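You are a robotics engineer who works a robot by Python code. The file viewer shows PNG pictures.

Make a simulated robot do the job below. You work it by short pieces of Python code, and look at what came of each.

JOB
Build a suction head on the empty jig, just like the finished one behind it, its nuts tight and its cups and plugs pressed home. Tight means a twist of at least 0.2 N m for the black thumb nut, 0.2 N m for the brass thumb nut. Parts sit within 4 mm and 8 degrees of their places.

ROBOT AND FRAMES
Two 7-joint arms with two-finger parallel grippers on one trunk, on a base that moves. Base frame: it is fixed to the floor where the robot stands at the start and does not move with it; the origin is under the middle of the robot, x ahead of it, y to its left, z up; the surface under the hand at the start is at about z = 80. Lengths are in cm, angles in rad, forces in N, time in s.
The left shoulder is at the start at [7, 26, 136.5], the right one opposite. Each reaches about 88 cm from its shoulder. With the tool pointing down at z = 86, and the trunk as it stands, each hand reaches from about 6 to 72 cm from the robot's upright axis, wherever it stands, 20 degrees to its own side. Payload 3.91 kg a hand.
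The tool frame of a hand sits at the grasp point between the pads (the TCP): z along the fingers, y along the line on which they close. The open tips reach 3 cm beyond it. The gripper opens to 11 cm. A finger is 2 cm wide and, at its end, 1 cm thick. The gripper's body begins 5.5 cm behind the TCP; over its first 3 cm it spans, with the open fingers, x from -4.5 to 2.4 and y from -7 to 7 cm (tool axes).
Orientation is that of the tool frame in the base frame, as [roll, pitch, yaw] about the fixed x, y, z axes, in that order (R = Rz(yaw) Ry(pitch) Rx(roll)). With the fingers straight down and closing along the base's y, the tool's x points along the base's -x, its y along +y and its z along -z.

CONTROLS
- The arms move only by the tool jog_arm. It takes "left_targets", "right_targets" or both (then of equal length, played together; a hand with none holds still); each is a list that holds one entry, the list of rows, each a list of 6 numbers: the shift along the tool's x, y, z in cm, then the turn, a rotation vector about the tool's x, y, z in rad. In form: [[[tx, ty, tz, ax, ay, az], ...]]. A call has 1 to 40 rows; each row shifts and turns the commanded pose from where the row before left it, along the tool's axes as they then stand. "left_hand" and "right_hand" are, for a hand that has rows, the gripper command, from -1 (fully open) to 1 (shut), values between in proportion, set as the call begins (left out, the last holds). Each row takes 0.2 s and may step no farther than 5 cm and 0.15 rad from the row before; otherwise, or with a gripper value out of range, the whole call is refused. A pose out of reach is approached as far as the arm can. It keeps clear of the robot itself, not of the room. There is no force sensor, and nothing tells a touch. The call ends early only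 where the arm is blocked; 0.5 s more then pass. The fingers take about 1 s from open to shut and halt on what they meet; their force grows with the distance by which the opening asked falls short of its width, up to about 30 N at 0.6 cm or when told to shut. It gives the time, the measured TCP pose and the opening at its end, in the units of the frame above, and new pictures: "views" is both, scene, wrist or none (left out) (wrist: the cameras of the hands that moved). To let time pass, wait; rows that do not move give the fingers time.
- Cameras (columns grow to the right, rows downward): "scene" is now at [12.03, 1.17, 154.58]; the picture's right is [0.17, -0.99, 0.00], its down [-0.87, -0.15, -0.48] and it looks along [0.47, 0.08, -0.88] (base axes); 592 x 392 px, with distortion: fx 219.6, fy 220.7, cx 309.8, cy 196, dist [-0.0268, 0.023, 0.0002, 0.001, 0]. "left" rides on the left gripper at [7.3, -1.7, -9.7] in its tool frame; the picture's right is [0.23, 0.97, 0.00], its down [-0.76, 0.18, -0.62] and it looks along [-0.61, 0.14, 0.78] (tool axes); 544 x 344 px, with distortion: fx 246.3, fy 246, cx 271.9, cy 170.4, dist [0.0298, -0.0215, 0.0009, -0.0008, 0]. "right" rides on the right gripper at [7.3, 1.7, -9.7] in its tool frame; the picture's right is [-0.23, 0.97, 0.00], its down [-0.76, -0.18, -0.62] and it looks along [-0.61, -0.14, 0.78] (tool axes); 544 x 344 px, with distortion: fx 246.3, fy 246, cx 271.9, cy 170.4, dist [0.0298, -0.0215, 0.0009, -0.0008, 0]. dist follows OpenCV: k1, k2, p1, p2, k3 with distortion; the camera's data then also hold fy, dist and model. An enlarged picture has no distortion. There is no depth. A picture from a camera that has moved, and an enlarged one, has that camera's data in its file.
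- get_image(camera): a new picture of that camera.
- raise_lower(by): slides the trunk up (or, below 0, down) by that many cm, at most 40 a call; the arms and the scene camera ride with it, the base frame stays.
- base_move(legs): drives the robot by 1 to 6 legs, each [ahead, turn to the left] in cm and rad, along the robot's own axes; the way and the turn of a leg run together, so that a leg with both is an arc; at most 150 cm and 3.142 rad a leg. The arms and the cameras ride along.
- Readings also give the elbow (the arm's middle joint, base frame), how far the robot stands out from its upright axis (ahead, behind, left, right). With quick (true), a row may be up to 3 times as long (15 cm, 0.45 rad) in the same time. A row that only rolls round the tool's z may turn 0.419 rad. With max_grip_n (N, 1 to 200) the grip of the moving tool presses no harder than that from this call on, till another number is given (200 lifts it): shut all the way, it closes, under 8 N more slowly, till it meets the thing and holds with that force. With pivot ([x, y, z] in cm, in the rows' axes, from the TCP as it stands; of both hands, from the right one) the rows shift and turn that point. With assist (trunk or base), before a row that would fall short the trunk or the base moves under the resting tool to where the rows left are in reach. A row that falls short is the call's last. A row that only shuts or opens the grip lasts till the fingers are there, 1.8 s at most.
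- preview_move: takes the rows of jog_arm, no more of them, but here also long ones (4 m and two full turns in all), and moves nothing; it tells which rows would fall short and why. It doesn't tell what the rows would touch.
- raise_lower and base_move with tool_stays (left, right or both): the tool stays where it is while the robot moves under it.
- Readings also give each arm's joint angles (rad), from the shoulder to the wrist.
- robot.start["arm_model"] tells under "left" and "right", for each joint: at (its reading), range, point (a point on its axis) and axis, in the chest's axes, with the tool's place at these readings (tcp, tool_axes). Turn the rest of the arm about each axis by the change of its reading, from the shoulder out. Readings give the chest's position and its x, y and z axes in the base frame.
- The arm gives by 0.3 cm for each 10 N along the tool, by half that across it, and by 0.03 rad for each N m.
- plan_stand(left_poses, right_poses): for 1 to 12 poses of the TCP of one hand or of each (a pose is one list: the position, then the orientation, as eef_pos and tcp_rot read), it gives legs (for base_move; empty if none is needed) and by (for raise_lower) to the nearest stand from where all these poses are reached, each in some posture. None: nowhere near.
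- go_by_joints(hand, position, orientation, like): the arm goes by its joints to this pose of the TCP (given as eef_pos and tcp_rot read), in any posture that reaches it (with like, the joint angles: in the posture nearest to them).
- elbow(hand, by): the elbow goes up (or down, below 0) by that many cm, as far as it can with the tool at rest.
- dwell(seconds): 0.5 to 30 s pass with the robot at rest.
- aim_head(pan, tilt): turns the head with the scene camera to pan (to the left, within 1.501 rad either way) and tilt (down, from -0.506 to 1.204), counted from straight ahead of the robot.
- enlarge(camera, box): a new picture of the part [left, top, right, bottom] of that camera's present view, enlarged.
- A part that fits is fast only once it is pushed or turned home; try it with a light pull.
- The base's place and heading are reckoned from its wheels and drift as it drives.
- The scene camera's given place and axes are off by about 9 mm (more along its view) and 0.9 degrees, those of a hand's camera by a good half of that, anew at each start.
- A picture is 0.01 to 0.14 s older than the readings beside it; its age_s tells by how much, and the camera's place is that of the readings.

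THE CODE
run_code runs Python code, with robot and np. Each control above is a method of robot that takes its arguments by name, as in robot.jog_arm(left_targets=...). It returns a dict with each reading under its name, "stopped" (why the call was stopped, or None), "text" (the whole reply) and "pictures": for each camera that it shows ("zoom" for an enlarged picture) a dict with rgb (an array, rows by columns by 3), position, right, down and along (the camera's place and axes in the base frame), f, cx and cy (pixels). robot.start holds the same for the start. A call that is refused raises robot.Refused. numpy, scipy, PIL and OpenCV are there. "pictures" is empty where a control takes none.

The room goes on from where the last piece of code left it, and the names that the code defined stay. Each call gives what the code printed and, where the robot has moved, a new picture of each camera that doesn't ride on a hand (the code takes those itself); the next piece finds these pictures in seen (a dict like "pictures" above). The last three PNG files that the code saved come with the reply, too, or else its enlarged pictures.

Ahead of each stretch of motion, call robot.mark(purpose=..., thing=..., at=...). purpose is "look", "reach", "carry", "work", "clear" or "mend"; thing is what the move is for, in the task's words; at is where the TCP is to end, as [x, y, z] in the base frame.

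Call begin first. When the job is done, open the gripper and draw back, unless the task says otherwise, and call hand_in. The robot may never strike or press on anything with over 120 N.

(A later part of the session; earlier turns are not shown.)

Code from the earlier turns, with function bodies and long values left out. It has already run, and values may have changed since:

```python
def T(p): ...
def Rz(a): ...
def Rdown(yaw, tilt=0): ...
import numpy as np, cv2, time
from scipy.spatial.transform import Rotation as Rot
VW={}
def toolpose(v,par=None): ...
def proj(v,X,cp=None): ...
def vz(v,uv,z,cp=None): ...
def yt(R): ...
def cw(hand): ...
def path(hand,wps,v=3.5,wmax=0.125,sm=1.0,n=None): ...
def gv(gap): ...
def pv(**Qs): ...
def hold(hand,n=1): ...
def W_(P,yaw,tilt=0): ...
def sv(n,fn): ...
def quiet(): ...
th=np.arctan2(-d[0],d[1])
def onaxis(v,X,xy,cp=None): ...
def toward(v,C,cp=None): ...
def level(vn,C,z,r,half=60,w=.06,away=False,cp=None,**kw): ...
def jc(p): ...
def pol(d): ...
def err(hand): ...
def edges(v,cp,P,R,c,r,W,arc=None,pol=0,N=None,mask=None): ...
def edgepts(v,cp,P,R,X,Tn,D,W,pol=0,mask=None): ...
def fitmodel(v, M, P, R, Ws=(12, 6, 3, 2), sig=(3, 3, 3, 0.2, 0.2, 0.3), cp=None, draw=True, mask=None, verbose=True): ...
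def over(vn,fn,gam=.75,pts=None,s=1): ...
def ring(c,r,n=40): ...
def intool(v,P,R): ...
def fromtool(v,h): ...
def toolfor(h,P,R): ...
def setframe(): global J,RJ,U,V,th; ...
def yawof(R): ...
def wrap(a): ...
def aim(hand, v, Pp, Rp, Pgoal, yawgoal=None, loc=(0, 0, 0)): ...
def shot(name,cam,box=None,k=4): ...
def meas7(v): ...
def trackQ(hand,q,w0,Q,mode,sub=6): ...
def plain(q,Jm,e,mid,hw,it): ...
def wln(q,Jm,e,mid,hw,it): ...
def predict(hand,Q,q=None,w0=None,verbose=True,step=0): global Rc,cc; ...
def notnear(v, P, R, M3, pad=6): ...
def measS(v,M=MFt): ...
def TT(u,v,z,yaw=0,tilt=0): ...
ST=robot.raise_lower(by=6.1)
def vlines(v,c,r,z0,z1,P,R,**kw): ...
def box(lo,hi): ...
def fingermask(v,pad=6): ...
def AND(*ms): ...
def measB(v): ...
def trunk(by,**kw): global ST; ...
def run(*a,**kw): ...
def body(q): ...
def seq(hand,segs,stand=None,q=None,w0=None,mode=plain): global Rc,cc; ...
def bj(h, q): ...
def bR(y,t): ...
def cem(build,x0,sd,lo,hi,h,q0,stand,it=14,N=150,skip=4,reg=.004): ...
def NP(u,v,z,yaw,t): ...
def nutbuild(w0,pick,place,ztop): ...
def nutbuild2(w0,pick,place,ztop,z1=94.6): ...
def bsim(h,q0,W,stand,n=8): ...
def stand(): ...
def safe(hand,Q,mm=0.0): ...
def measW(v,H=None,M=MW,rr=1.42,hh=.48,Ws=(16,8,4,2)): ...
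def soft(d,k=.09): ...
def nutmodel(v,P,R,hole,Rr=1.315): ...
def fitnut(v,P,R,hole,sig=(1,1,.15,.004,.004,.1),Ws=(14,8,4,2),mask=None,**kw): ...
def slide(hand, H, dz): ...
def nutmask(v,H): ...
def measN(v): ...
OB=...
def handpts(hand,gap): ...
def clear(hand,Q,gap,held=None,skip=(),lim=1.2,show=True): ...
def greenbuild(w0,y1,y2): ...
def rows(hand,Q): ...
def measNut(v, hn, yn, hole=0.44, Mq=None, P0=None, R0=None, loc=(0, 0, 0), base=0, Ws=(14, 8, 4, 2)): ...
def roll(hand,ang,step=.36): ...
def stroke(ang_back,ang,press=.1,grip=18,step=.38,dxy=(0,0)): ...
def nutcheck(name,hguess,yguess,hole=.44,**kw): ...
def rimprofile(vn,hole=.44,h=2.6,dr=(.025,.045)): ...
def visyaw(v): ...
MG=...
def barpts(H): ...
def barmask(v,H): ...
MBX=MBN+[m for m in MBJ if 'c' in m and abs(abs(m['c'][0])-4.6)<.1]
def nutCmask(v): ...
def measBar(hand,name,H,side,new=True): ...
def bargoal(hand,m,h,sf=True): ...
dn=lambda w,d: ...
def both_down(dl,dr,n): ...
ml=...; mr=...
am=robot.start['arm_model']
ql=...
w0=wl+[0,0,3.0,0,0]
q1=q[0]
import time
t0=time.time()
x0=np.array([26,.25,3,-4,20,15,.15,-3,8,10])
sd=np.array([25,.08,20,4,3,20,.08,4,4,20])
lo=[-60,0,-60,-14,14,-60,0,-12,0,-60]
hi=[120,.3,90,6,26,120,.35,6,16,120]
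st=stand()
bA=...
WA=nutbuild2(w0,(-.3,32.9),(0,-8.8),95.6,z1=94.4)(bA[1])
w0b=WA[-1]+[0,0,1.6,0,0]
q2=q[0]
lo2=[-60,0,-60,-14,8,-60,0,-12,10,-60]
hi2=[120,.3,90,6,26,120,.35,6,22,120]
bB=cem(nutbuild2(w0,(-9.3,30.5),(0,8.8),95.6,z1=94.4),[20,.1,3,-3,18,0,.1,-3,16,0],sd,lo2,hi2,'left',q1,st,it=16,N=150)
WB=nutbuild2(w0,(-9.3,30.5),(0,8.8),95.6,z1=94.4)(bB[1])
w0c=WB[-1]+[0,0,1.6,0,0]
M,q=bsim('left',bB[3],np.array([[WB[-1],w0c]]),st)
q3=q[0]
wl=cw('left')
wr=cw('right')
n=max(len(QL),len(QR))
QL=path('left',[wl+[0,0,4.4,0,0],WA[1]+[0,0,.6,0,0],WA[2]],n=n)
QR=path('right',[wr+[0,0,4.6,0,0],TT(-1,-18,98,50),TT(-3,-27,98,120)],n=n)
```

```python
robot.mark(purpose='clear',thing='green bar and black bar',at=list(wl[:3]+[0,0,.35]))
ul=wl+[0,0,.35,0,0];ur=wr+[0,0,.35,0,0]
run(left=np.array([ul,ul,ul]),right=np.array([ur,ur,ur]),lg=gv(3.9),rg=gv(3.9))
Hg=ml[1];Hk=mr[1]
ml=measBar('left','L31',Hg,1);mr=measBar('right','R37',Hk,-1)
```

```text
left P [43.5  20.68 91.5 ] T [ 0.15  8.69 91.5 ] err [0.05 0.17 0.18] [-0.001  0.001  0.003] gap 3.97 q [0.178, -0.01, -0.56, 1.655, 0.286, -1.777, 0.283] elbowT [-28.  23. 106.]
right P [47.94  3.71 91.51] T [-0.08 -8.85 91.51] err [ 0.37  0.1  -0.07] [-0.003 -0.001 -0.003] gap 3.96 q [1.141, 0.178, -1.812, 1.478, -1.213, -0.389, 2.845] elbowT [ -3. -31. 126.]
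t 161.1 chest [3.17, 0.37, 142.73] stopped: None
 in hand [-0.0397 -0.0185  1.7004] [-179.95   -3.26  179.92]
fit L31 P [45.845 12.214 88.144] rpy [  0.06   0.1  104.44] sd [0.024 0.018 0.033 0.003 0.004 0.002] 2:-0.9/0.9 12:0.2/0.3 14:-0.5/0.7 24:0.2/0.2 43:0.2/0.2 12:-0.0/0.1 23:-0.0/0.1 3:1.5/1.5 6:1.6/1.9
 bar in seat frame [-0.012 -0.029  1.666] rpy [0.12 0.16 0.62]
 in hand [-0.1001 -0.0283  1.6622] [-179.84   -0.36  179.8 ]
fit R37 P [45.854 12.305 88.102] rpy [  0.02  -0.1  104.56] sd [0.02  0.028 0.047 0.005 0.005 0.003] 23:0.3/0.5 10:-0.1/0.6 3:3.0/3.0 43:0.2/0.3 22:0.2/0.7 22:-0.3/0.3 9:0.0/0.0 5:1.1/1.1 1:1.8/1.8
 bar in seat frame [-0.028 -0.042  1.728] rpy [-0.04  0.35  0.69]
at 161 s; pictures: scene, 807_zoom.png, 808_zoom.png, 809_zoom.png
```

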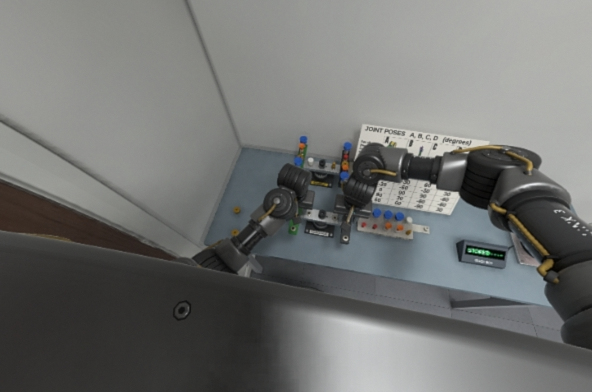

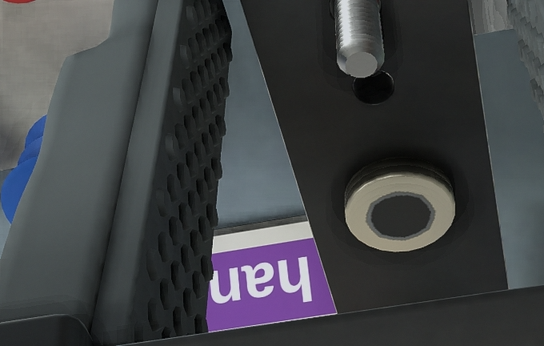

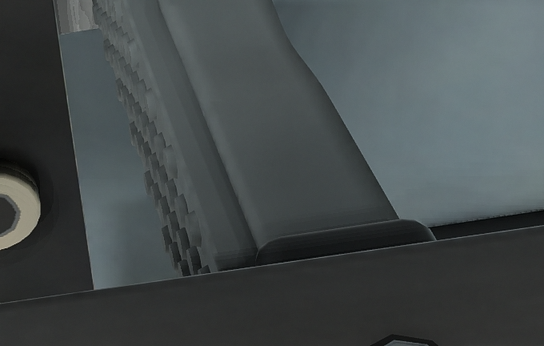

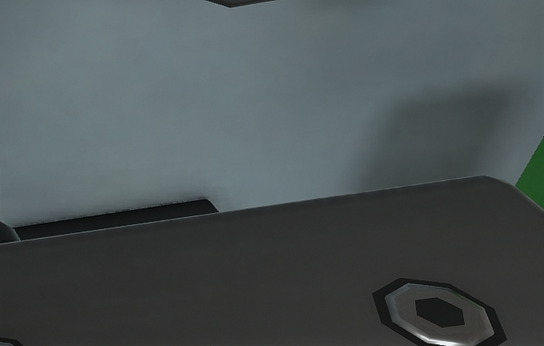

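```python
PB=np.array([45.85,12.26,88.1]);RB=Rz(np.radians(104.5))
wl=cw('left');wr=cw('right')
QL=path('left',[wl+[0,0,4.1,0,0],WA[1]+[0,0,.6,0,0],WA[2]],n=20);QR=path('right',[wr+[0,0,4.5,0,0],TT(-1,-18,98,50),TT(-3,-27,98,120)],n=20)
if safe('left',QL) and safe('right',QR):
    robot.mark(purpose='reach',thing='brass thumb nut',at=list(WA[2][:3]))
    run(left=QL,right=QR,lg=gv(4.2))
    shot('L32','left',[170,40,390,230],k=4);shot('R38','right',[0,0,544,230],k=3);shot('S11','scene',[270,170,440,260],k=6)
    sv('L32','o.png');sv('R38','o2.png');sv('S11','o3.png')
```

```text
model: wall,body,j6,j5,j4,j7 [0.02 0.07 0.07 0.98 0.49 2.62] end q [-0.08  0.05  0.01  1.76  0.4  -1.39  0.01] elbow [-37.  28. 105.]
preview {'left': 20} every row is in reach
  model: wall,body,j6,j5,j4,j7 [ 1.    0.55  1.56  0.08  0.42 -0.01] end q [ 1.39  0.65 -2.04  1.95 -1.07 -0.33  0.71] elbow [ -7. -47. 136.]
preview {'right': 20} every row is in reach
left P [36.17 43.76 87.09] T [-0.79 32.89 87.09] err [0.04 0.26 0.09] [-0.007  0.001 -0.002] gap 4.18 q [-0.091, 0.117, 0.061, 1.761, -0.091, -1.398, 0.473] elbowT [-37.  31. 105.]
right P [ 50.45 -14.45  97.89] T [ -2.48 -27.03  97.89] err [ 0.51  0.11 -0.11] [-0.    -0.005  0.   ] gap 3.96 q [1.415, 0.632, -2.086, 1.93, -1.033, -0.328, 0.703] elbowT [ -6. -47. 136.]
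t 166.3 chest [3.11, 0.42, 142.83] stopped: None
at 166 s; pictures: scene, o.png, o2.png, o3.png
```

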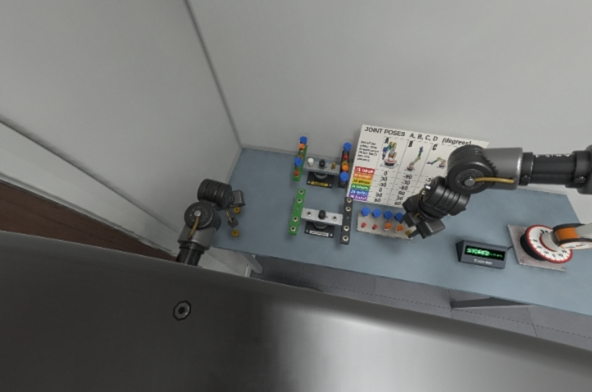

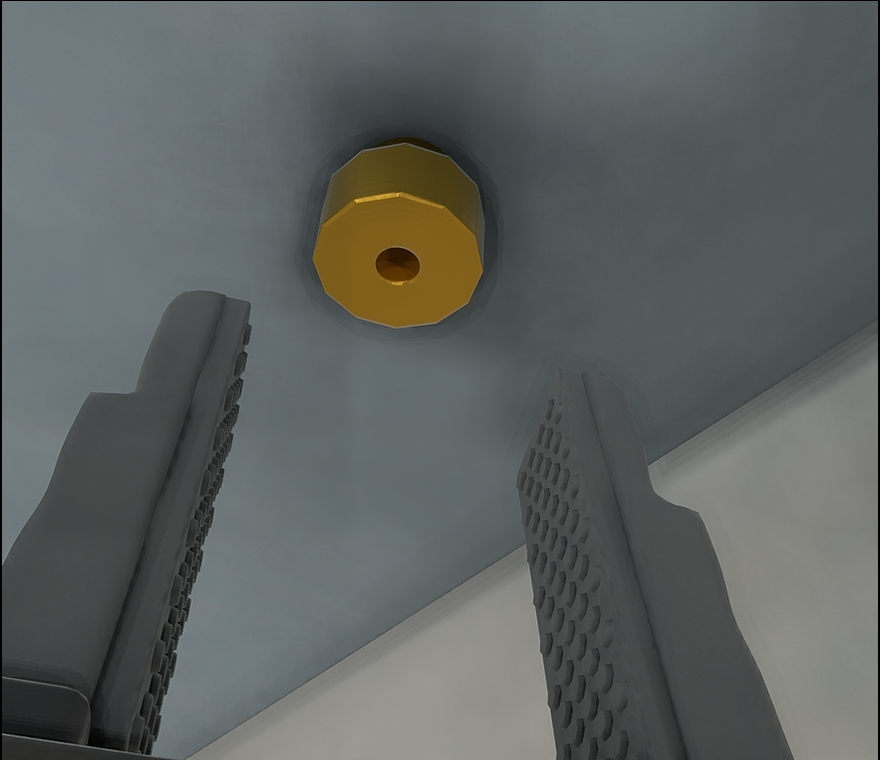

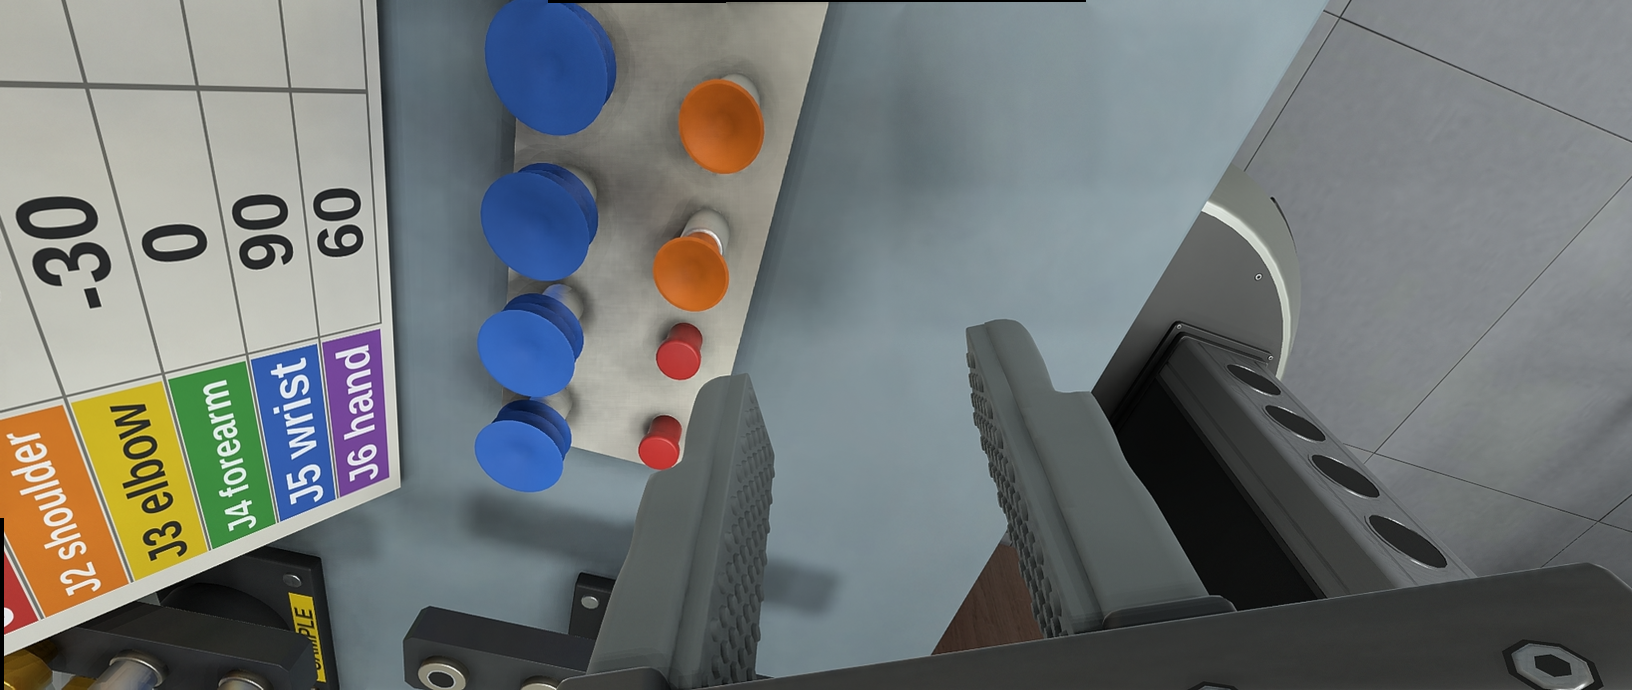

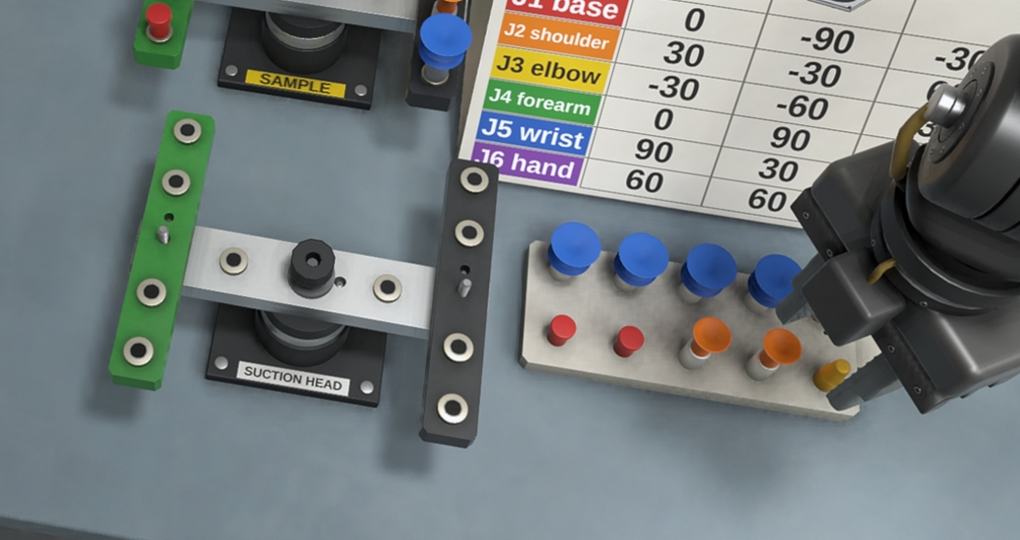

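```python
v=VW['L32'];C=vz(v,(398,264),82.05);print(T(C))
best=None
for y0 in (0,10,20):
    P,R=fitnut(v,C,Rz(np.radians(y0)),.33,sig=(1,1,.3,.004,.004,.2))
Pn,Rn=P,R;print(T(Pn),(np.degrees(yawof(Rn)-th))%30)
H=intool(v,Pn,Rn);print(H[0]);over('L32','o.png')
print(ST['text'])
ql=np.array(ST['left_joint angles']);wl=cw('left')
print('A: n1->right');
def nb3(w0,pick,place,ztop):
    def b(x):
        y1,t,y2=x[:3]
        return [w0,NP(*pick,84,y1,t),NP(*pick,86,y1,t),TT(x[3],x[4],ztop-1,x[5],t),NP(*place,ztop,y2,t),NP(*place,ztop-1.7,y2,t)]
    return b
M,q=bsim('left',ql,np.array([nb3(wl,(-.3,32.9),(0,-8.8),95.6)([23,.3,1,-2.7,15.7,-24.5])]),st);print(M[0,::4].round(2),q)
```

```text
[-0.3707 32.941  82.05  ]
nut [36.59  43.94  82.039] [  0.   -0.  -10.4]
nut [36.59  43.94  82.039] [ 0.  -0.1 19.1]
nut [36.59  43.94  82.039] [ 0.  -0.1 19.3]
[-0.336  32.9483 82.039 ] 3.9087631894660264
[ 1.0651 -0.1959  4.9504]
time_s: 166.3
left_eef_pos: [36.17, 43.76, 87.09]
left_tcp_rot: [-3.137, 0.295, -2.472]
left_finger_gap: 4.18
left_joint angles: [-0.091, 0.117, 0.061, 1.761, -0.091, -1.398, 0.473]
left_elbow: [1.76, 31.88, 105.24]
right_eef_pos: [50.45, -14.45, 97.89]
right_tcp_rot: [-3.138, -0.004, -0.778]
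right_finger_gap: 3.96
right_joint angles: [1.415, 0.632, -2.086, 1.93, -1.033, -0.328, 0.703]
right_elbow: [52.16, -34.44, 136.42]
left joints allow a turn about the tool's z of: [5.585, -2.443]
right joints allow a turn about the tool's z of: [2.269, -3.84]
trunk travel left (down, up): [-93.8, 0.2]
robot x, y, heading: [3.01, 0.7, 0.256]
stands out: [50.2, 28.4, 39.1, 54.0]
chest position: [3.11, 0.42, 142.83]
chest axes: [[0.9676, 0.2523, -0.0003], [-0.2523, 0.9676, -0.0001], [0.0002, 0.0002, 1.0]]
head pan, tilt: [0.166, 1.075]
A: n1->right
[[-0.03  0.19  0.57  1.31  0.61  2.43  0.1 ]
 [-0.04  0.2   0.62  1.32  0.66  2.43  0.1 ]
 [-0.04  0.2   0.65  1.33  0.69  2.42  0.1 ]
 [-0.04  0.2   0.62  1.32  0.66  2.43  0.1 ]
 [-0.02  0.17  0.56  1.26  0.58  2.47  0.09]
 [ 0.11  0.03  0.43  1.05  0.43  2.71  0.09]
 [ 0.18 -0.03  0.32  0.94  0.38  2.71  0.01]
 [ 0.14  0.09  0.28  1.06  0.59  2.01  0.06]
 [ 0.36  0.01  0.28  1.18  0.86  1.72  0.1 ]
 [ 0.35  0.02  0.31  1.18  0.88  1.71  0.1 ]] [[ 0.3815 -0.1339 -0.98    1.4625 -0.2003 -1.6279  1.2158]]
at 166 s; pictures: o.png
```

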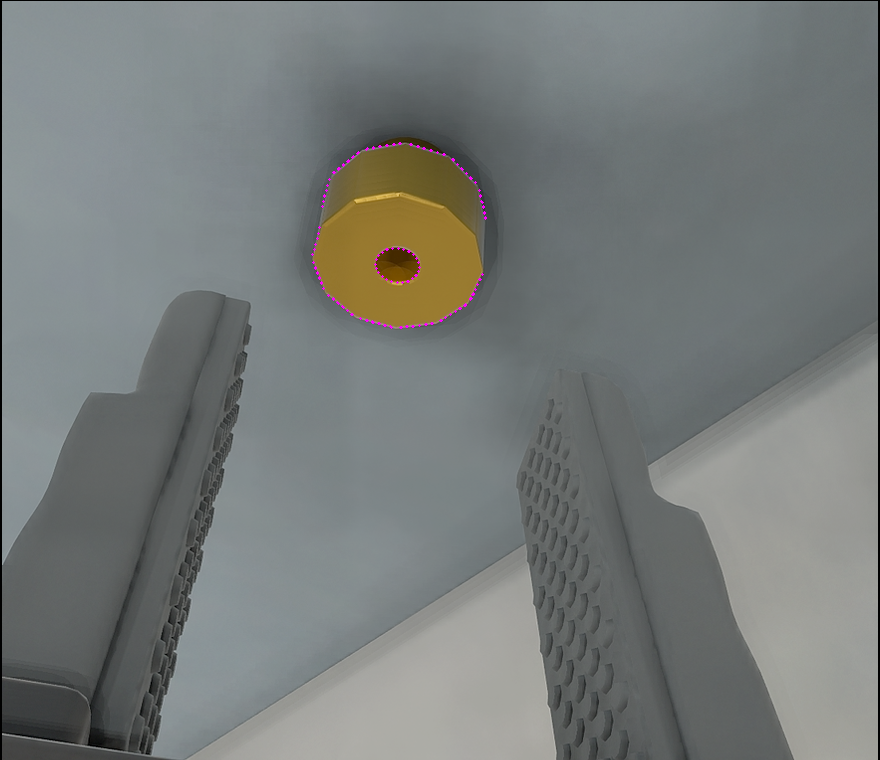

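```python
def nb4(w0,pick,place,ztop,y1):
    def b(x):
        t,y2=x[:2]
        return [w0,NP(*pick,84,y1,t),NP(*pick,86,y1,t),TT(x[2],x[3],x[4],x[5],x[6]),TT(x[7],x[8],ztop-.6,x[9],x[10]),NP(*place,ztop,y2,t),NP(*place,ztop-1.7,y2,t)]
    return b
bb=nb4(wl,(-.34,32.95),(0,-8.8),95.6,18.9)
bA=cem(bb,[.3,1,-2,24,90,5,.3,-2.7,13,-10,.3],np.array([.05,15,4,3,2,15,.05,4,3,15,.05]),[.15,-60,-12,18,88,-60,0.1,-8,12,-60,.1],[.32,60,6,29,95,80,.4,6,17,60,.4],'left',ql,st,it=14,N=150,skip=20)
WA=bb(bA[1]);print(bA[2][::4,:6].round(2))
# grip: nut top at tool (-.1*, 0, 1.7)
t=bA[1][0];Rt=Rdown(th+np.radians(18.9),t);Pt=Pn+[0,0,-.6]-Rt@[0,0,2.25];g=W_(Pt-err('left')*[1,1,1],th+np.radians(18.9),t);print(T(Pt),g)
Q=path('left',[g],v=1.2);print(safe('left',Q));clear('left',Q,4.2,lim=3)
```

```text
score 0.035 x [  0.32   0.42  -0.11  22.94  89.6   -2.32   0.25   5.98  12.06 -11.16   0.37] 
   margins wall,body,j6,j5,j4,j7 [0.04 0.04 0.29 1.08 0.54 1.84] q [ 0.39 -0.12 -1.05  1.48 -0.01 -1.62  1.08]
[[-0.03  0.19  0.58  1.3   0.61  2.44]
 [-0.03  0.19  0.64  1.29  0.65  2.46]
 [-0.04  0.19  0.68  1.27  0.68  2.47]
 [-0.03  0.19  0.65  1.26  0.65  2.47]
 [-0.02  0.17  0.6   1.23  0.61  2.49]
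 [ 0.04  0.12  0.51  1.14  0.56  2.57]
 [ 0.08  0.08  0.43  1.09  0.54  2.61]
 [ 0.09  0.09  0.42  1.1   0.56  2.54]
 [ 0.09  0.12  0.41  1.16  0.6   2.4 ]
 [ 0.19  0.14  0.32  1.3   0.69  2.04]
 [ 0.34  0.04  0.29  1.38  0.85  1.85]
 [ 0.34  0.04  0.32  1.38  0.87  1.84]]
[-1.0056 32.719  83.5748] [35.9639 43.2806 83.4848  0.5986  0.32  ]
  model: wall,body,j6,j5,j4,j7 [-0.04  0.19  0.56  1.29  0.6   2.44] end q [-0.11  0.14  0.02  1.66 -0.1  -1.25  0.46] elbow [-38.  31. 105.]
preview {'left': 5} every row is in reach
False
  near: [('n1', 0.65, 'row 4', 'hand')]
at 166 s; pictures: scene
```

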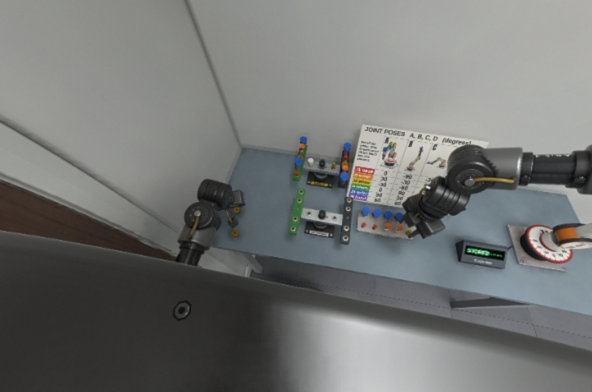

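```python
bb2=nb4(wl,(-.34,32.95),(0,-8.8),95.6,-11.1)
bA2_=cem(bb2,[.3,1,-2,24,90,-5,.3,3,13,-10,.3],np.array([.05,15,4,3,2,15,.05,4,3,15,.05]),[.15,-60,-12,18,88,-60,0.1,-8,12,-60,.1],[.32,60,6,29,95,80,.4,6,17,60,.4],'left',ql,st,it=14,N=150,skip=8)
print(bA2_[2][::4,:6].round(2))
```

```text
score 0.004 x [ 0.32  0.41 -0.32 23.9  89.25  0.89  0.3   3.02 13.   -9.57  0.3 ] 
   margins wall,body,j6,j5,j4,j7 [0.04 0.   0.29 0.63 0.51 1.73] q [ 0.39 -0.12 -1.02  1.47 -0.14 -1.62  1.19]
[[-0.01  0.16  0.58  1.24  0.61  2.5 ]
 [ 0.06  0.08  0.66  0.95  0.67  2.73]
 [ 0.07  0.05  0.7   0.71  0.73  2.85]
 [ 0.09  0.03  0.66  0.66  0.7   2.85]
 [ 0.12  0.    0.61  0.68  0.65  2.82]
 [ 0.09  0.05  0.56  0.9   0.57  2.67]
 [ 0.04  0.12  0.48  1.05  0.52  2.5 ]
 [ 0.08  0.08  0.39  1.04  0.51  2.48]
 [ 0.11  0.07  0.32  1.06  0.54  2.35]
 [ 0.18  0.11  0.29  1.16  0.67  1.95]
 [ 0.35  0.03  0.29  1.24  0.85  1.75]
 [ 0.34  0.04  0.32  1.24  0.87  1.74]]
at 166 s; pictures: none, as the robot has not moved
```

```python
y1=-11.1;t=.3;Rt=Rdown(th+np.radians(y1),t);Pt=Pn+[0,0,-.6]-Rt@[0,0,2.25];g=W_(Pt-np.array([.02,.22,.09]),th+np.radians(y1),t)
gm=g+[0,0,1.9,0,0];gm[3]+=.05
Q=path('left',[gm,g],v=1.5);print(np.c_[np.array([T(q[:3]) for q in Q]),np.degrees(Q[:,3]-th)].round(2));c=clear('left',Q,4.2,lim=3)
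Qc=np.vstack([Q,np.linspace(g,TT(-.3,23.9,89.3,1,.3),6)[1:],np.linspace(TT(-.3,23.9,89.3,1,.3),TT(3,13,95,-9.5,.3),6)[1:],np.linspace(TT(3,13,95,-9.5,.3),NP(0,-8.8,95.6,0,.3),8)[1:]]);safe('left',Qc)
if safe('left',Q,mm=-.035) and c>.4:
    robot.mark(purpose='reach',thing='brass thumb nut',at=list(g[:3]))
    run(left=Q)
    v=shot('L33','left',[170,40,390,230],k=4);Pn,Rn=fitnut(v,Pn,Rn,.33,sig=(1,1,.3,.004,.004,.2),mask=fingermask(v,-3));H=intool(v,Pn,Rn);print(H[0],np.degrees(yawof(Rn)-yt(toolpose(v)[1])[0])%30);over('L33','o.png')
```

```text
[[ -0.9   32.65  86.95  22.08]
 [ -0.93  32.69  86.67  16.49]
 [ -0.97  32.74  86.32   9.66]
 [ -1.01  32.79  85.97   2.84]
 [ -1.04  32.84  85.61  -3.96]
 [ -1.07  32.87  84.82  -8.9 ]
 [ -1.07  32.87  83.69 -10.81]
 [ -1.07  32.87  83.5  -11.1 ]]
  near: [('n1', 0.61, 'row 7', 'hand')]
  model: wall,body,j6,j5,j4,j7 [-0.03  0.02  0.28  0.76  0.51  1.84] end q [ 0.38 -0.13 -0.99  1.51 -0.07 -1.67  1.08] elbow [-21.  18. 109.]
preview {'left': 25} every row is in reach
  model: wall,body,j6,j5,j4,j7 [-0.03  0.03  0.56  0.76  0.6   2.44] end q [-0.04 -0.01  0.41  1.61 -0.62 -1.26  0.03] elbow [-36.  27. 105.]
preview {'left': 8} every row is in reach
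left P [35.9  43.72 83.57] T [-1.06 32.92 83.57] err [-0.01  0.05  0.07] [-0.002  0.003  0.003] gap 4.18 q [-0.044, -0.007, 0.408, 1.607, -0.609, -1.262, 0.024] elbowT [-35.  27. 105.]
t 168.3 chest [3.1, 0.39, 142.83] stopped: None
Traceback (most recent call last):
  File "code121", line 8, in <module>
    v=shot('L33','left',[170,40,390,230],k=4);Pn,Rn=fitnut(v,Pn,Rn,.33,sig=(1,1,.3,.004,.004,.2),mask=fingermask(v,-3));H=intool(v,Pn,Rn);print(H[0],np.degrees(yawof(Rn)-yt(toolpose(v)[1])[0])%30);over('L33','o.png')
                                                                                                      ~~~~~~~~~~^^^^^^
  File "code60", line 6, in fingermask
    Pt,Rt=toolpose(v);gp=v['gap']/2
          ~~~~~~~~^^^
TypeError: 'numpy.ndarray' object is not callable
at 168 s; pictures: scene, 845_zoom.png, 846_zoom.png, 847_zoom.png
```

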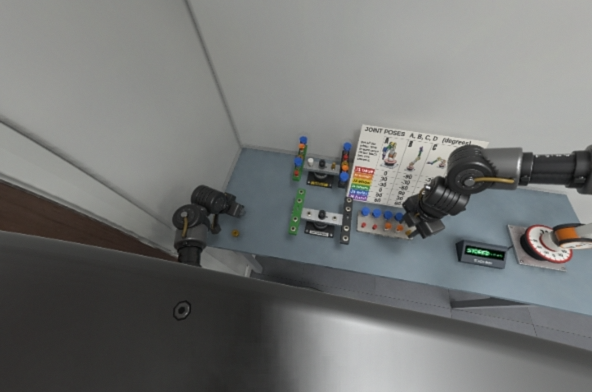

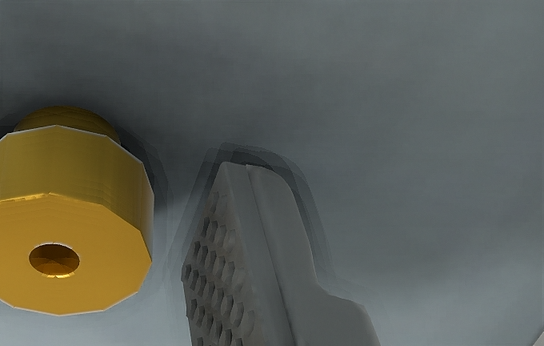

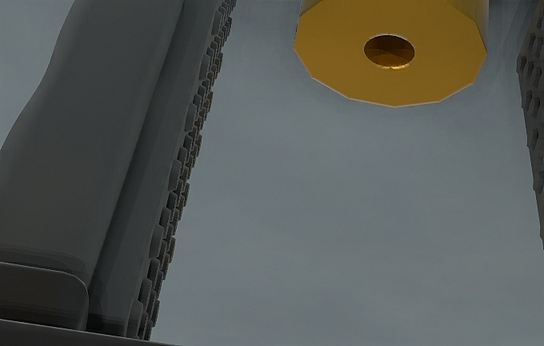

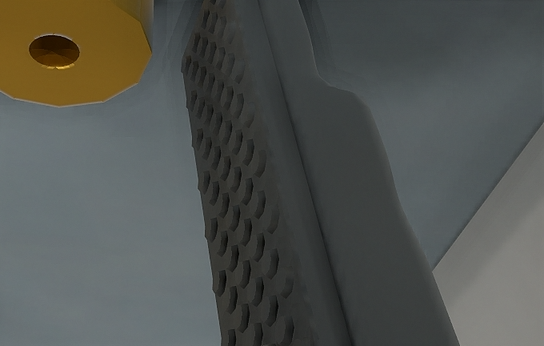

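```python
import dis,linecache,gc,types
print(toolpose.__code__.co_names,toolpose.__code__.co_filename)
tb=None
try: toolpose(v)
except Exception as e:
    import traceback;traceback.print_exc()
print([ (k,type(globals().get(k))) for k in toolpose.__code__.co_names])
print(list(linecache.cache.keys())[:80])
dis.dis(toolpose)
```

```text
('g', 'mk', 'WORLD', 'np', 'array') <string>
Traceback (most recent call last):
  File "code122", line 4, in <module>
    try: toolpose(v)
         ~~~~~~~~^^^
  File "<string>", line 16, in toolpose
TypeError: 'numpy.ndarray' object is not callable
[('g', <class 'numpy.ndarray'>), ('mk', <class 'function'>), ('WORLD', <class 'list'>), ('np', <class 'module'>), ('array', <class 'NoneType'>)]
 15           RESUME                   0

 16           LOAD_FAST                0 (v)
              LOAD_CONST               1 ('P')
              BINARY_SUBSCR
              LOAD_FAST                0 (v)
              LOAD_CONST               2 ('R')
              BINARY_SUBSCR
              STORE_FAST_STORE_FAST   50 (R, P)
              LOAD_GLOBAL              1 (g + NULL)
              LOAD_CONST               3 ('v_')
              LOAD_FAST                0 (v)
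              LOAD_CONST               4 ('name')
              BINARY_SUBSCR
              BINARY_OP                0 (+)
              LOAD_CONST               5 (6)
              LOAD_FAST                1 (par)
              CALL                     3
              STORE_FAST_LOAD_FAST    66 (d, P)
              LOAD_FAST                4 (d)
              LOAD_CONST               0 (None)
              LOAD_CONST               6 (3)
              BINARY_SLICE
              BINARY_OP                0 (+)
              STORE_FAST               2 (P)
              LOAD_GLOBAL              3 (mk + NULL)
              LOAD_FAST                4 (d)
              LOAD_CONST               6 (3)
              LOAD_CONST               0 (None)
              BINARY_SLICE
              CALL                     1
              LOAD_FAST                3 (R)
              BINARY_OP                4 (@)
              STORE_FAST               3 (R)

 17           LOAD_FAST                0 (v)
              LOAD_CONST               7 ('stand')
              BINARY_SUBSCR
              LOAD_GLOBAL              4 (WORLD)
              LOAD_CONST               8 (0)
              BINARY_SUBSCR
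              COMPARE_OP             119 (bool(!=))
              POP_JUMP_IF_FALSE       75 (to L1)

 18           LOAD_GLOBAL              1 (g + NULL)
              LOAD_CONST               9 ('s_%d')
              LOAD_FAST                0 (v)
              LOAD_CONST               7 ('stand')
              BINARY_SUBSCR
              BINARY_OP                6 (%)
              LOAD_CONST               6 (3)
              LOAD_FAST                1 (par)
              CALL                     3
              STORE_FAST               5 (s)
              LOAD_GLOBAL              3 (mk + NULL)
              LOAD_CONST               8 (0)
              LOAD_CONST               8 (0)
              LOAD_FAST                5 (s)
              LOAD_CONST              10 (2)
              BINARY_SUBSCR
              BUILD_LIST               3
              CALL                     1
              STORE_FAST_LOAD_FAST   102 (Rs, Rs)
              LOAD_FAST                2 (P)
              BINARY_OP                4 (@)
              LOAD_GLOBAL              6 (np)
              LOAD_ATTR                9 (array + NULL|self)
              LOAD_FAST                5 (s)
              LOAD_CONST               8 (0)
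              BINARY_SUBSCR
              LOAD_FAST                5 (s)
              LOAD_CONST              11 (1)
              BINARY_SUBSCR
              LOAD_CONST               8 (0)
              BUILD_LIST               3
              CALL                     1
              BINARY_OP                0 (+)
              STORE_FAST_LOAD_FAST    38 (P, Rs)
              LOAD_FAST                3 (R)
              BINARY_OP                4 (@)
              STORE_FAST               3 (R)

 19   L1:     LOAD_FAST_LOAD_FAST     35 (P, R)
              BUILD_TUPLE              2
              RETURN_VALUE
at 168 s; pictures: none, as the robot has not moved
```

```python
import re
src={k:''.join(v_[2]) for k,v_ in linecache.cache.items() if k.startswith('code') and len(v_)>2}
for k,s_ in src.items():
    for m_ in re.finditer(r'def g\(.*',s_): print(k,m_.group(0))
# all helper names, and the global names they rely on
fn={k:f for k,f in globals().items() if isinstance(f,types.FunctionType)}
def names(c):
    o=set(c.co_names)
    for x in c.co_consts:
        if isinstance(x,types.CodeType): o|=names(x)
    return o
used=set()
for f in fn.values():
    c=f.__code__
    def gl_(c):
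        o={i.argval for i in dis.get_instructions(c) if i.opname=='LOAD_GLOBAL'}
        for x in c.co_consts:
            if isinstance(x,types.CodeType): o|=gl_(x)
        return o
    used|=gl_(c)
print(sorted(fn));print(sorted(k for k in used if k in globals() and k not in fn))
```

```text
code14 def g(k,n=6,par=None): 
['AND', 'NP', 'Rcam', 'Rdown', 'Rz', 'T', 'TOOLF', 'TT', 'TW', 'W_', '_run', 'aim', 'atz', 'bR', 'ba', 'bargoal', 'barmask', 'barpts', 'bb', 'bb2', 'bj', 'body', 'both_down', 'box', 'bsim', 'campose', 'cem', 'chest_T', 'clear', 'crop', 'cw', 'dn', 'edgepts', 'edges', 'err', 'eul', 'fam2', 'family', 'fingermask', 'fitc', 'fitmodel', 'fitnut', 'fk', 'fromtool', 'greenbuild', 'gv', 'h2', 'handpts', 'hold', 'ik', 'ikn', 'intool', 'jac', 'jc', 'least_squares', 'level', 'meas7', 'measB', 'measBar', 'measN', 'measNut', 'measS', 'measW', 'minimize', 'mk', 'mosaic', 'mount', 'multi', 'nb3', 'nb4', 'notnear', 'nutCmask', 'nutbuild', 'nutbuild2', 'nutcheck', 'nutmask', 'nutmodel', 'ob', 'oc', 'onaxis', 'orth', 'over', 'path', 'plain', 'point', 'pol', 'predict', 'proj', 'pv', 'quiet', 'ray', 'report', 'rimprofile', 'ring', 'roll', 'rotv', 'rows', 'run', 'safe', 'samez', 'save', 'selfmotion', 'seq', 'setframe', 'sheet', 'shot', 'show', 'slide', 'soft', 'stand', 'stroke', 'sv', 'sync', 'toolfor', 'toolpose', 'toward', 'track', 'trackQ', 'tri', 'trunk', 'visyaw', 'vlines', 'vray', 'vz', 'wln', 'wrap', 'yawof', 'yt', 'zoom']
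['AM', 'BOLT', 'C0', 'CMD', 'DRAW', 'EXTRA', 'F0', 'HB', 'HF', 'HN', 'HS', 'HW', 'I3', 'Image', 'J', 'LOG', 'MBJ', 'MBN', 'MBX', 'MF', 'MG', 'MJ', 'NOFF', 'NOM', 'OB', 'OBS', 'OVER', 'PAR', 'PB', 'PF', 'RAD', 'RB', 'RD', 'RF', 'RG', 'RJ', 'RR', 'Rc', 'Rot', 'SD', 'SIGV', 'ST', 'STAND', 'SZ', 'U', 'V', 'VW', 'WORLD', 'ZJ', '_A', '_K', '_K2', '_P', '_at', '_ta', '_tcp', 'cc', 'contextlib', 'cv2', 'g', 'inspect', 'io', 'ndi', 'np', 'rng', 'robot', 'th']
at 168 s; pictures: none, as the robot has not moved
```

```python
s_=src['code14'];i=s_.index('def g(');j=s_.index('\ndef ',i+5);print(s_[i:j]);exec(s_[i:j],globals())
KEEP={k:f for k,f in globals().items() if isinstance(f,types.FunctionType) and k not in ('bb','bb2')}
def guard():
    for k,f in KEEP.items():
        if not isinstance(globals().get(k),types.FunctionType): globals()[k]=f;print('restored',k)
v=VW['L33'];Pn,Rn=fitnut(v,Pn,Rn,.33,sig=(1,1,.3,.004,.004,.2),mask=fingermask(v,-3));H=intool(v,Pn,Rn);print(H[0],np.degrees(yawof(Rn)-yt(toolpose(v)[1])[0])%30);over('L33','o.png')
```

```text
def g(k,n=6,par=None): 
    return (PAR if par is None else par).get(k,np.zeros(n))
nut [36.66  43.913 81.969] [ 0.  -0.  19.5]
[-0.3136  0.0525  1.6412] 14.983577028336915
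at 168 s; pictures: o.png
```

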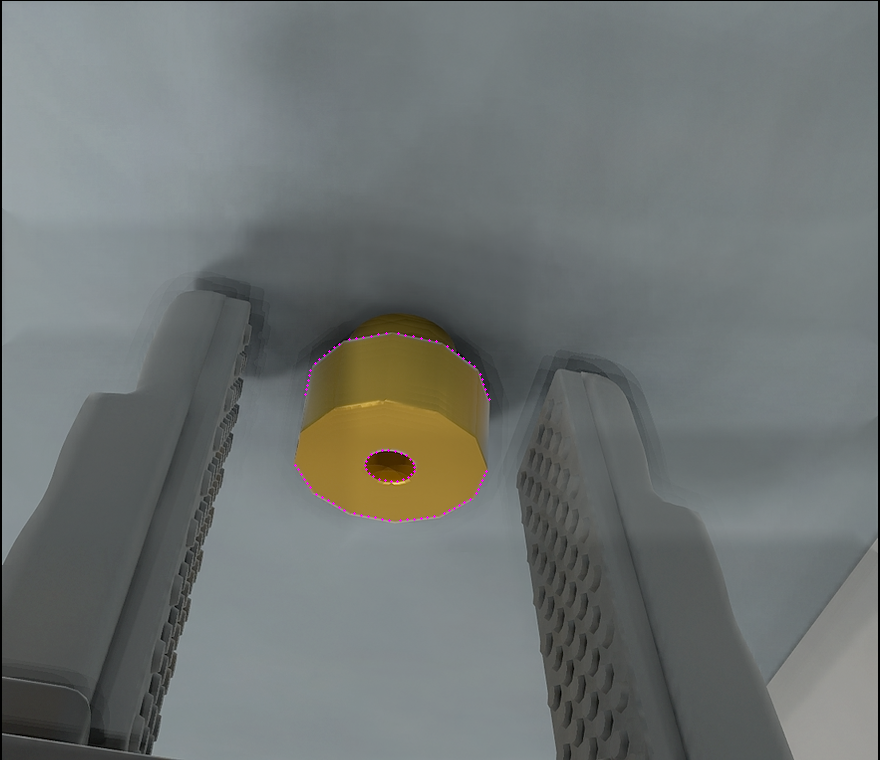

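```python
run(left=hold('left'),lg=1)
v=shot('L34','left',[210,90,350,210],k=5);Pn,Rn=fitnut(v,Pn,Rn,.33,sig=(.3,.3,.1,.01,.01,.1),mask=fingermask(v,-3));HN=intool(v,Pn,Rn);print(HN[0],np.degrees(Rot.from_matrix(HN[1]).as_euler('xyz')).round(1));over('L34','o.png')
def nutpts(H): return np.vstack([ring([0,0,0],1.32,12),ring([0,0,-1.2],1.32,12),ring([0,0,-2.05],.85,12)])@H[1].T+H[0]
SR=PB+RB@[-8.8,0,0];wl=cw('left');t=.3
Rt=Rdown(th+np.radians(0.4),t);Pt=SR+[0,0,3+.9+2.05]-Rt@HN[0];gl=W_(Pt-[0,.15,.1],th+np.radians(.4),t);print(T(Pt))
w1=wl+[0,0,2.4,np.radians(5),0]
QL=path('left',[w1,TT(-.3,23.9,90,1,.3),TT(2.5,13.5,95.5,-9,.3),gl]);print(len(QL))
OB.pop('n1');c=clear('left',QL,2.6,held=nutpts(HN),lim=2.5);ok=safe('left',QL);print(ok)
```

```text
left P [35.9  43.76 83.55] T [-1.05 32.96 83.55] err [-0.01  0.09  0.05] [-0.002  0.003  0.003] gap 2.51 q [-0.042, -0.005, 0.408, 1.606, -0.609, -1.26, 0.024] elbowT [-36.  27. 105.]
t 168.9 chest [3.1, 0.4, 142.83] stopped: None
nut [36.685 43.897 81.973] [-0.   0.1 19.4]
[-0.34   -0.0018  1.6292] [-175.4  -16.5  164.4]
[-0.7646 -8.856  95.506 ]
16
  near: [('studL', 1.77, 'row 9', 'held'), ('studR', 0.91, 'row 14', 'held'), ('nutC', 1.28, 'row 12', 'held'), ('green', 1.87, 'row 10', 'held'), ('blackbar', 1.8, 'row 15', 'held')]
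  model: wall,body,j6,j5,j4,j7 [0.06 0.01 0.27 0.77 0.48 1.77] end q [ 0.38 -0.14 -0.98  1.5  -0.14 -1.67  1.15] elbow [-22.  18. 109.]
preview {'left': 16} every row is in reach
True
at 169 s; pictures: scene, o.png
```

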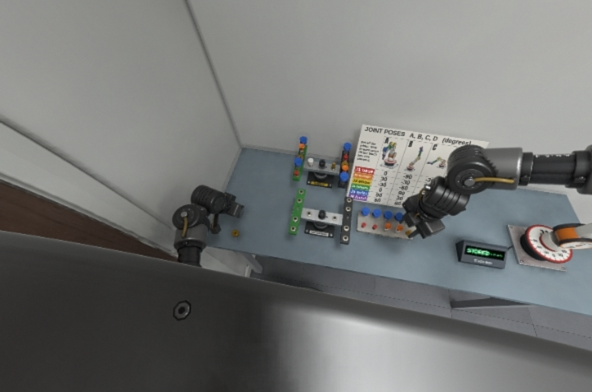

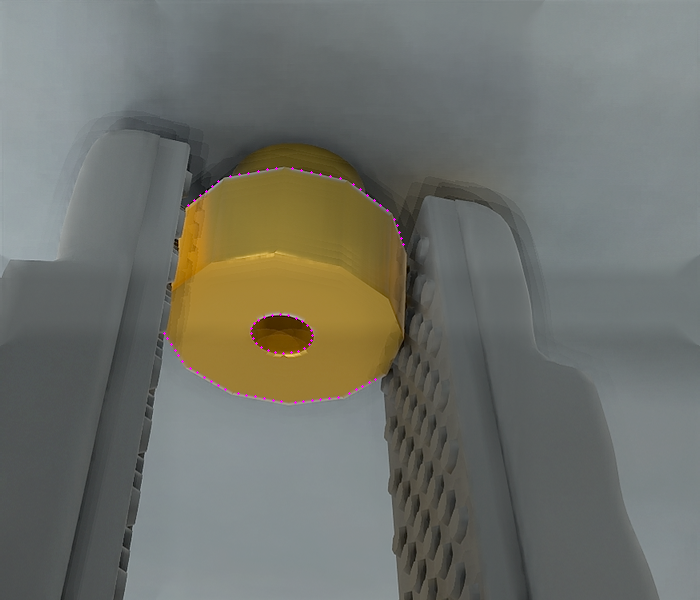

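```python
robot.mark(purpose='carry',thing='brass thumb nut',at=list(gl[:3]))
run(left=QL)
v=shot('L35','left',[150,0,544,230],k=4);sv('L35','o.png')
```

```text
left P [47.12  3.77 95.7 ] T [-0.85 -8.58 95.7 ] err [-0.16  0.4   0.29] [-0.002  0.001 -0.003] gap 2.51 q [0.38, -0.129, -1.007, 1.522, -0.037, -1.679, 1.066] elbowT [-22.  18. 109.]
t 172.9 chest [3.22, 0.41, 142.77] stopped: None
at 173 s; pictures: scene, o.png
```

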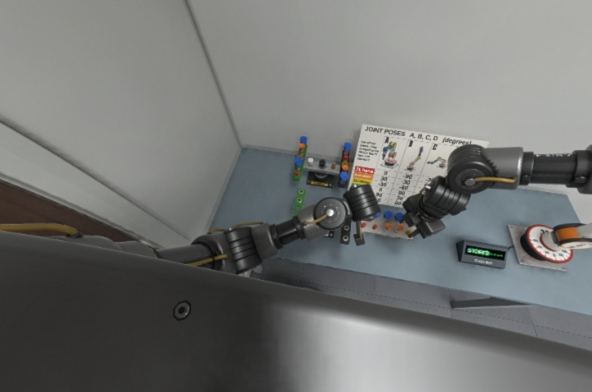

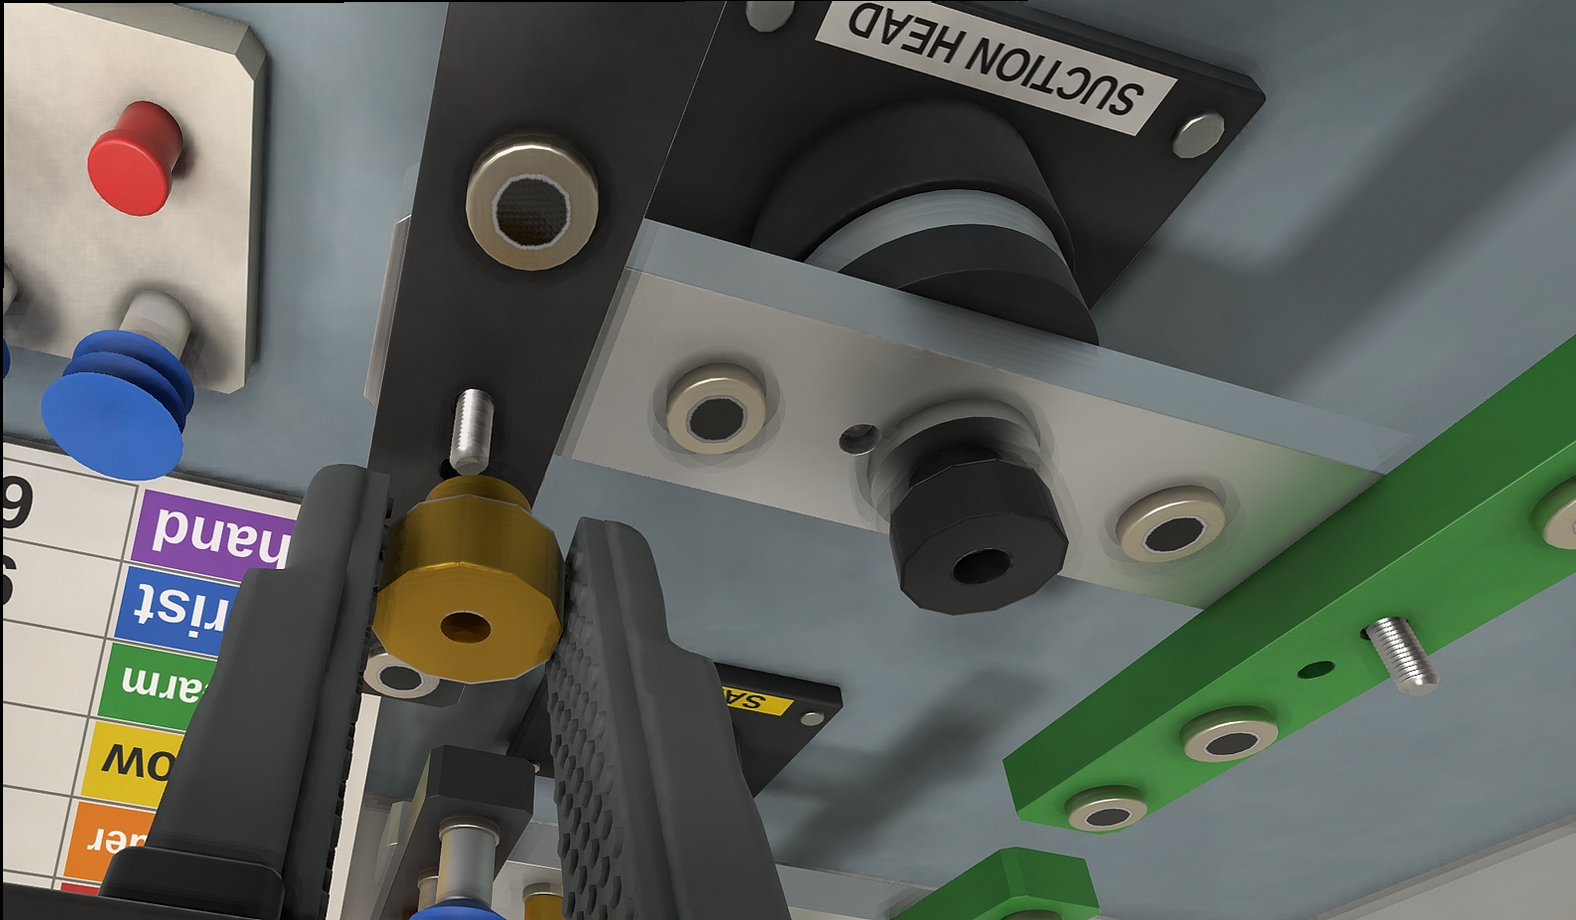

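```python
def xform(M,P,R):
    out=[]
    for m_ in M:
        d=dict(m_)
        for k in ('c','a','b'):
            if k in d: d[k]=np.array(P)+R@np.array(d[k],float)
        if 'n' in d: d['n']=R@np.array(d['n'],float)
        out.append(d)
    return out
v=VW['L35']
P,R=fromtool(v,HN);Pn,Rn=fitnut(v,P,R,.33,sig=(.3,.3,.1,.01,.01,.1),mask=fingermask(v,-3));HN2=intool(v,Pn,Rn);print(HN2[0],HN[0])
nm=nutmask(v,HN2)
bmask=AND(nm,nutCmask(v),notnear(v,PB,RB,box([-10.3,-8.75,0],[-7.3,8.75,1.7]),6),notnear(v,PB,RB,box([7.3,-8.75,0],[10.3,8.75,1.7]),6))
Pq,Rq=fitmodel(v,MBX,PB,RB,Ws=(16,8,4,2),sig=(.5,.5,.4,.005,.005,.02),mask=bmask)
MGs=MG[2:6]+[dict(a=[-8,s*1.48,0],b=[8,s*1.48,0],n=[0,s,0],w=.7) for s in (1,-1)]
Pk,Rk=fitmodel(v,MGs,Pq+Rq@[-8.8,0,1.6],Rq@Rz(-np.pi/2),Ws=(12,6,3,2),sig=(.3,.3,.3,.005,.005,.02),mask=nm);print('black bar',Rq.T@(Pk-Pq))
Pg,Rg=fitmodel(v,MGs+[MG[1]],Pq+Rq@[8.8,0,1.6],Rq@Rz(-np.pi/2),Ws=(12,6,3,2),sig=(.05,.05,.3,.005,.005,.02),mask=nm);print('green bar',Rq.T@(Pg-Pq))
S=Pq+Rq@[-8.8,0,0];pts=np.vstack([ring(S+[0,0,3],.2,16),ring(S+[0,0,2.9],.3,16),ring(Pq+Rq@[8.8,0,3],.2,16),np.linspace(Pg+Rg@[-5,-1.48,-1.6],Pg+Rg@[8,-1.48,-1.6],60),ring([0,0,-2.0],.85,40)@Rn.T+Pn])
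over('L35','o.png',pts=proj(v,pts));print('nut bottom rel stud base',Pn+Rn@[0,0,-2]-S)
```

```text
nut [47.97   4.001 94.253] [-0.  -0.5 30.4]
[-0.3153 -0.0079  1.5753] [-0.34   -0.0018  1.6292]
fit L35 P [45.863 12.341 88.102] rpy [  0.01  -0.06 104.65] sd [0.022 0.033 0.04  0.004 0.004 0.003] 21:0.4/0.4 24:-0.1/0.2 24:-0.1/0.3 41:0.1/0.3 42:0.7/0.7 38:-0.2/0.2 18:-0.1/0.1 12:0.9/0.9 12:1.4/1.4
fit L35 P [48.07   3.773 89.787] rpy [ 0.05  0.12 15.25] sd [0.03  0.014 0.043 0.005 0.003 0.002] 0:0.0/0.0 24:0.1/0.3 0:0.0/0.0 15:0.2/0.2 30:0.0/0.2 26:-0.2/0.2
black bar [-8.8458  0.0322  1.6945]
fit L35 P [43.676 20.838 89.715] rpy [ 0.17 -0.03 15.01] sd [0.018 0.045 0.027 0.004 0.003 0.005] 0:0.0/0.0 0:0.0/0.0 24:0.1/0.3 24:0.1/0.2 38:-0.3/0.3 46:-0.2/0.3 24:0.1/0.2
green bar [ 8.7751 -0.0331  1.604 ]
nut bottom rel stud base [-0.1042  0.1813  4.1605]
at 173 s; pictures: o.png
```

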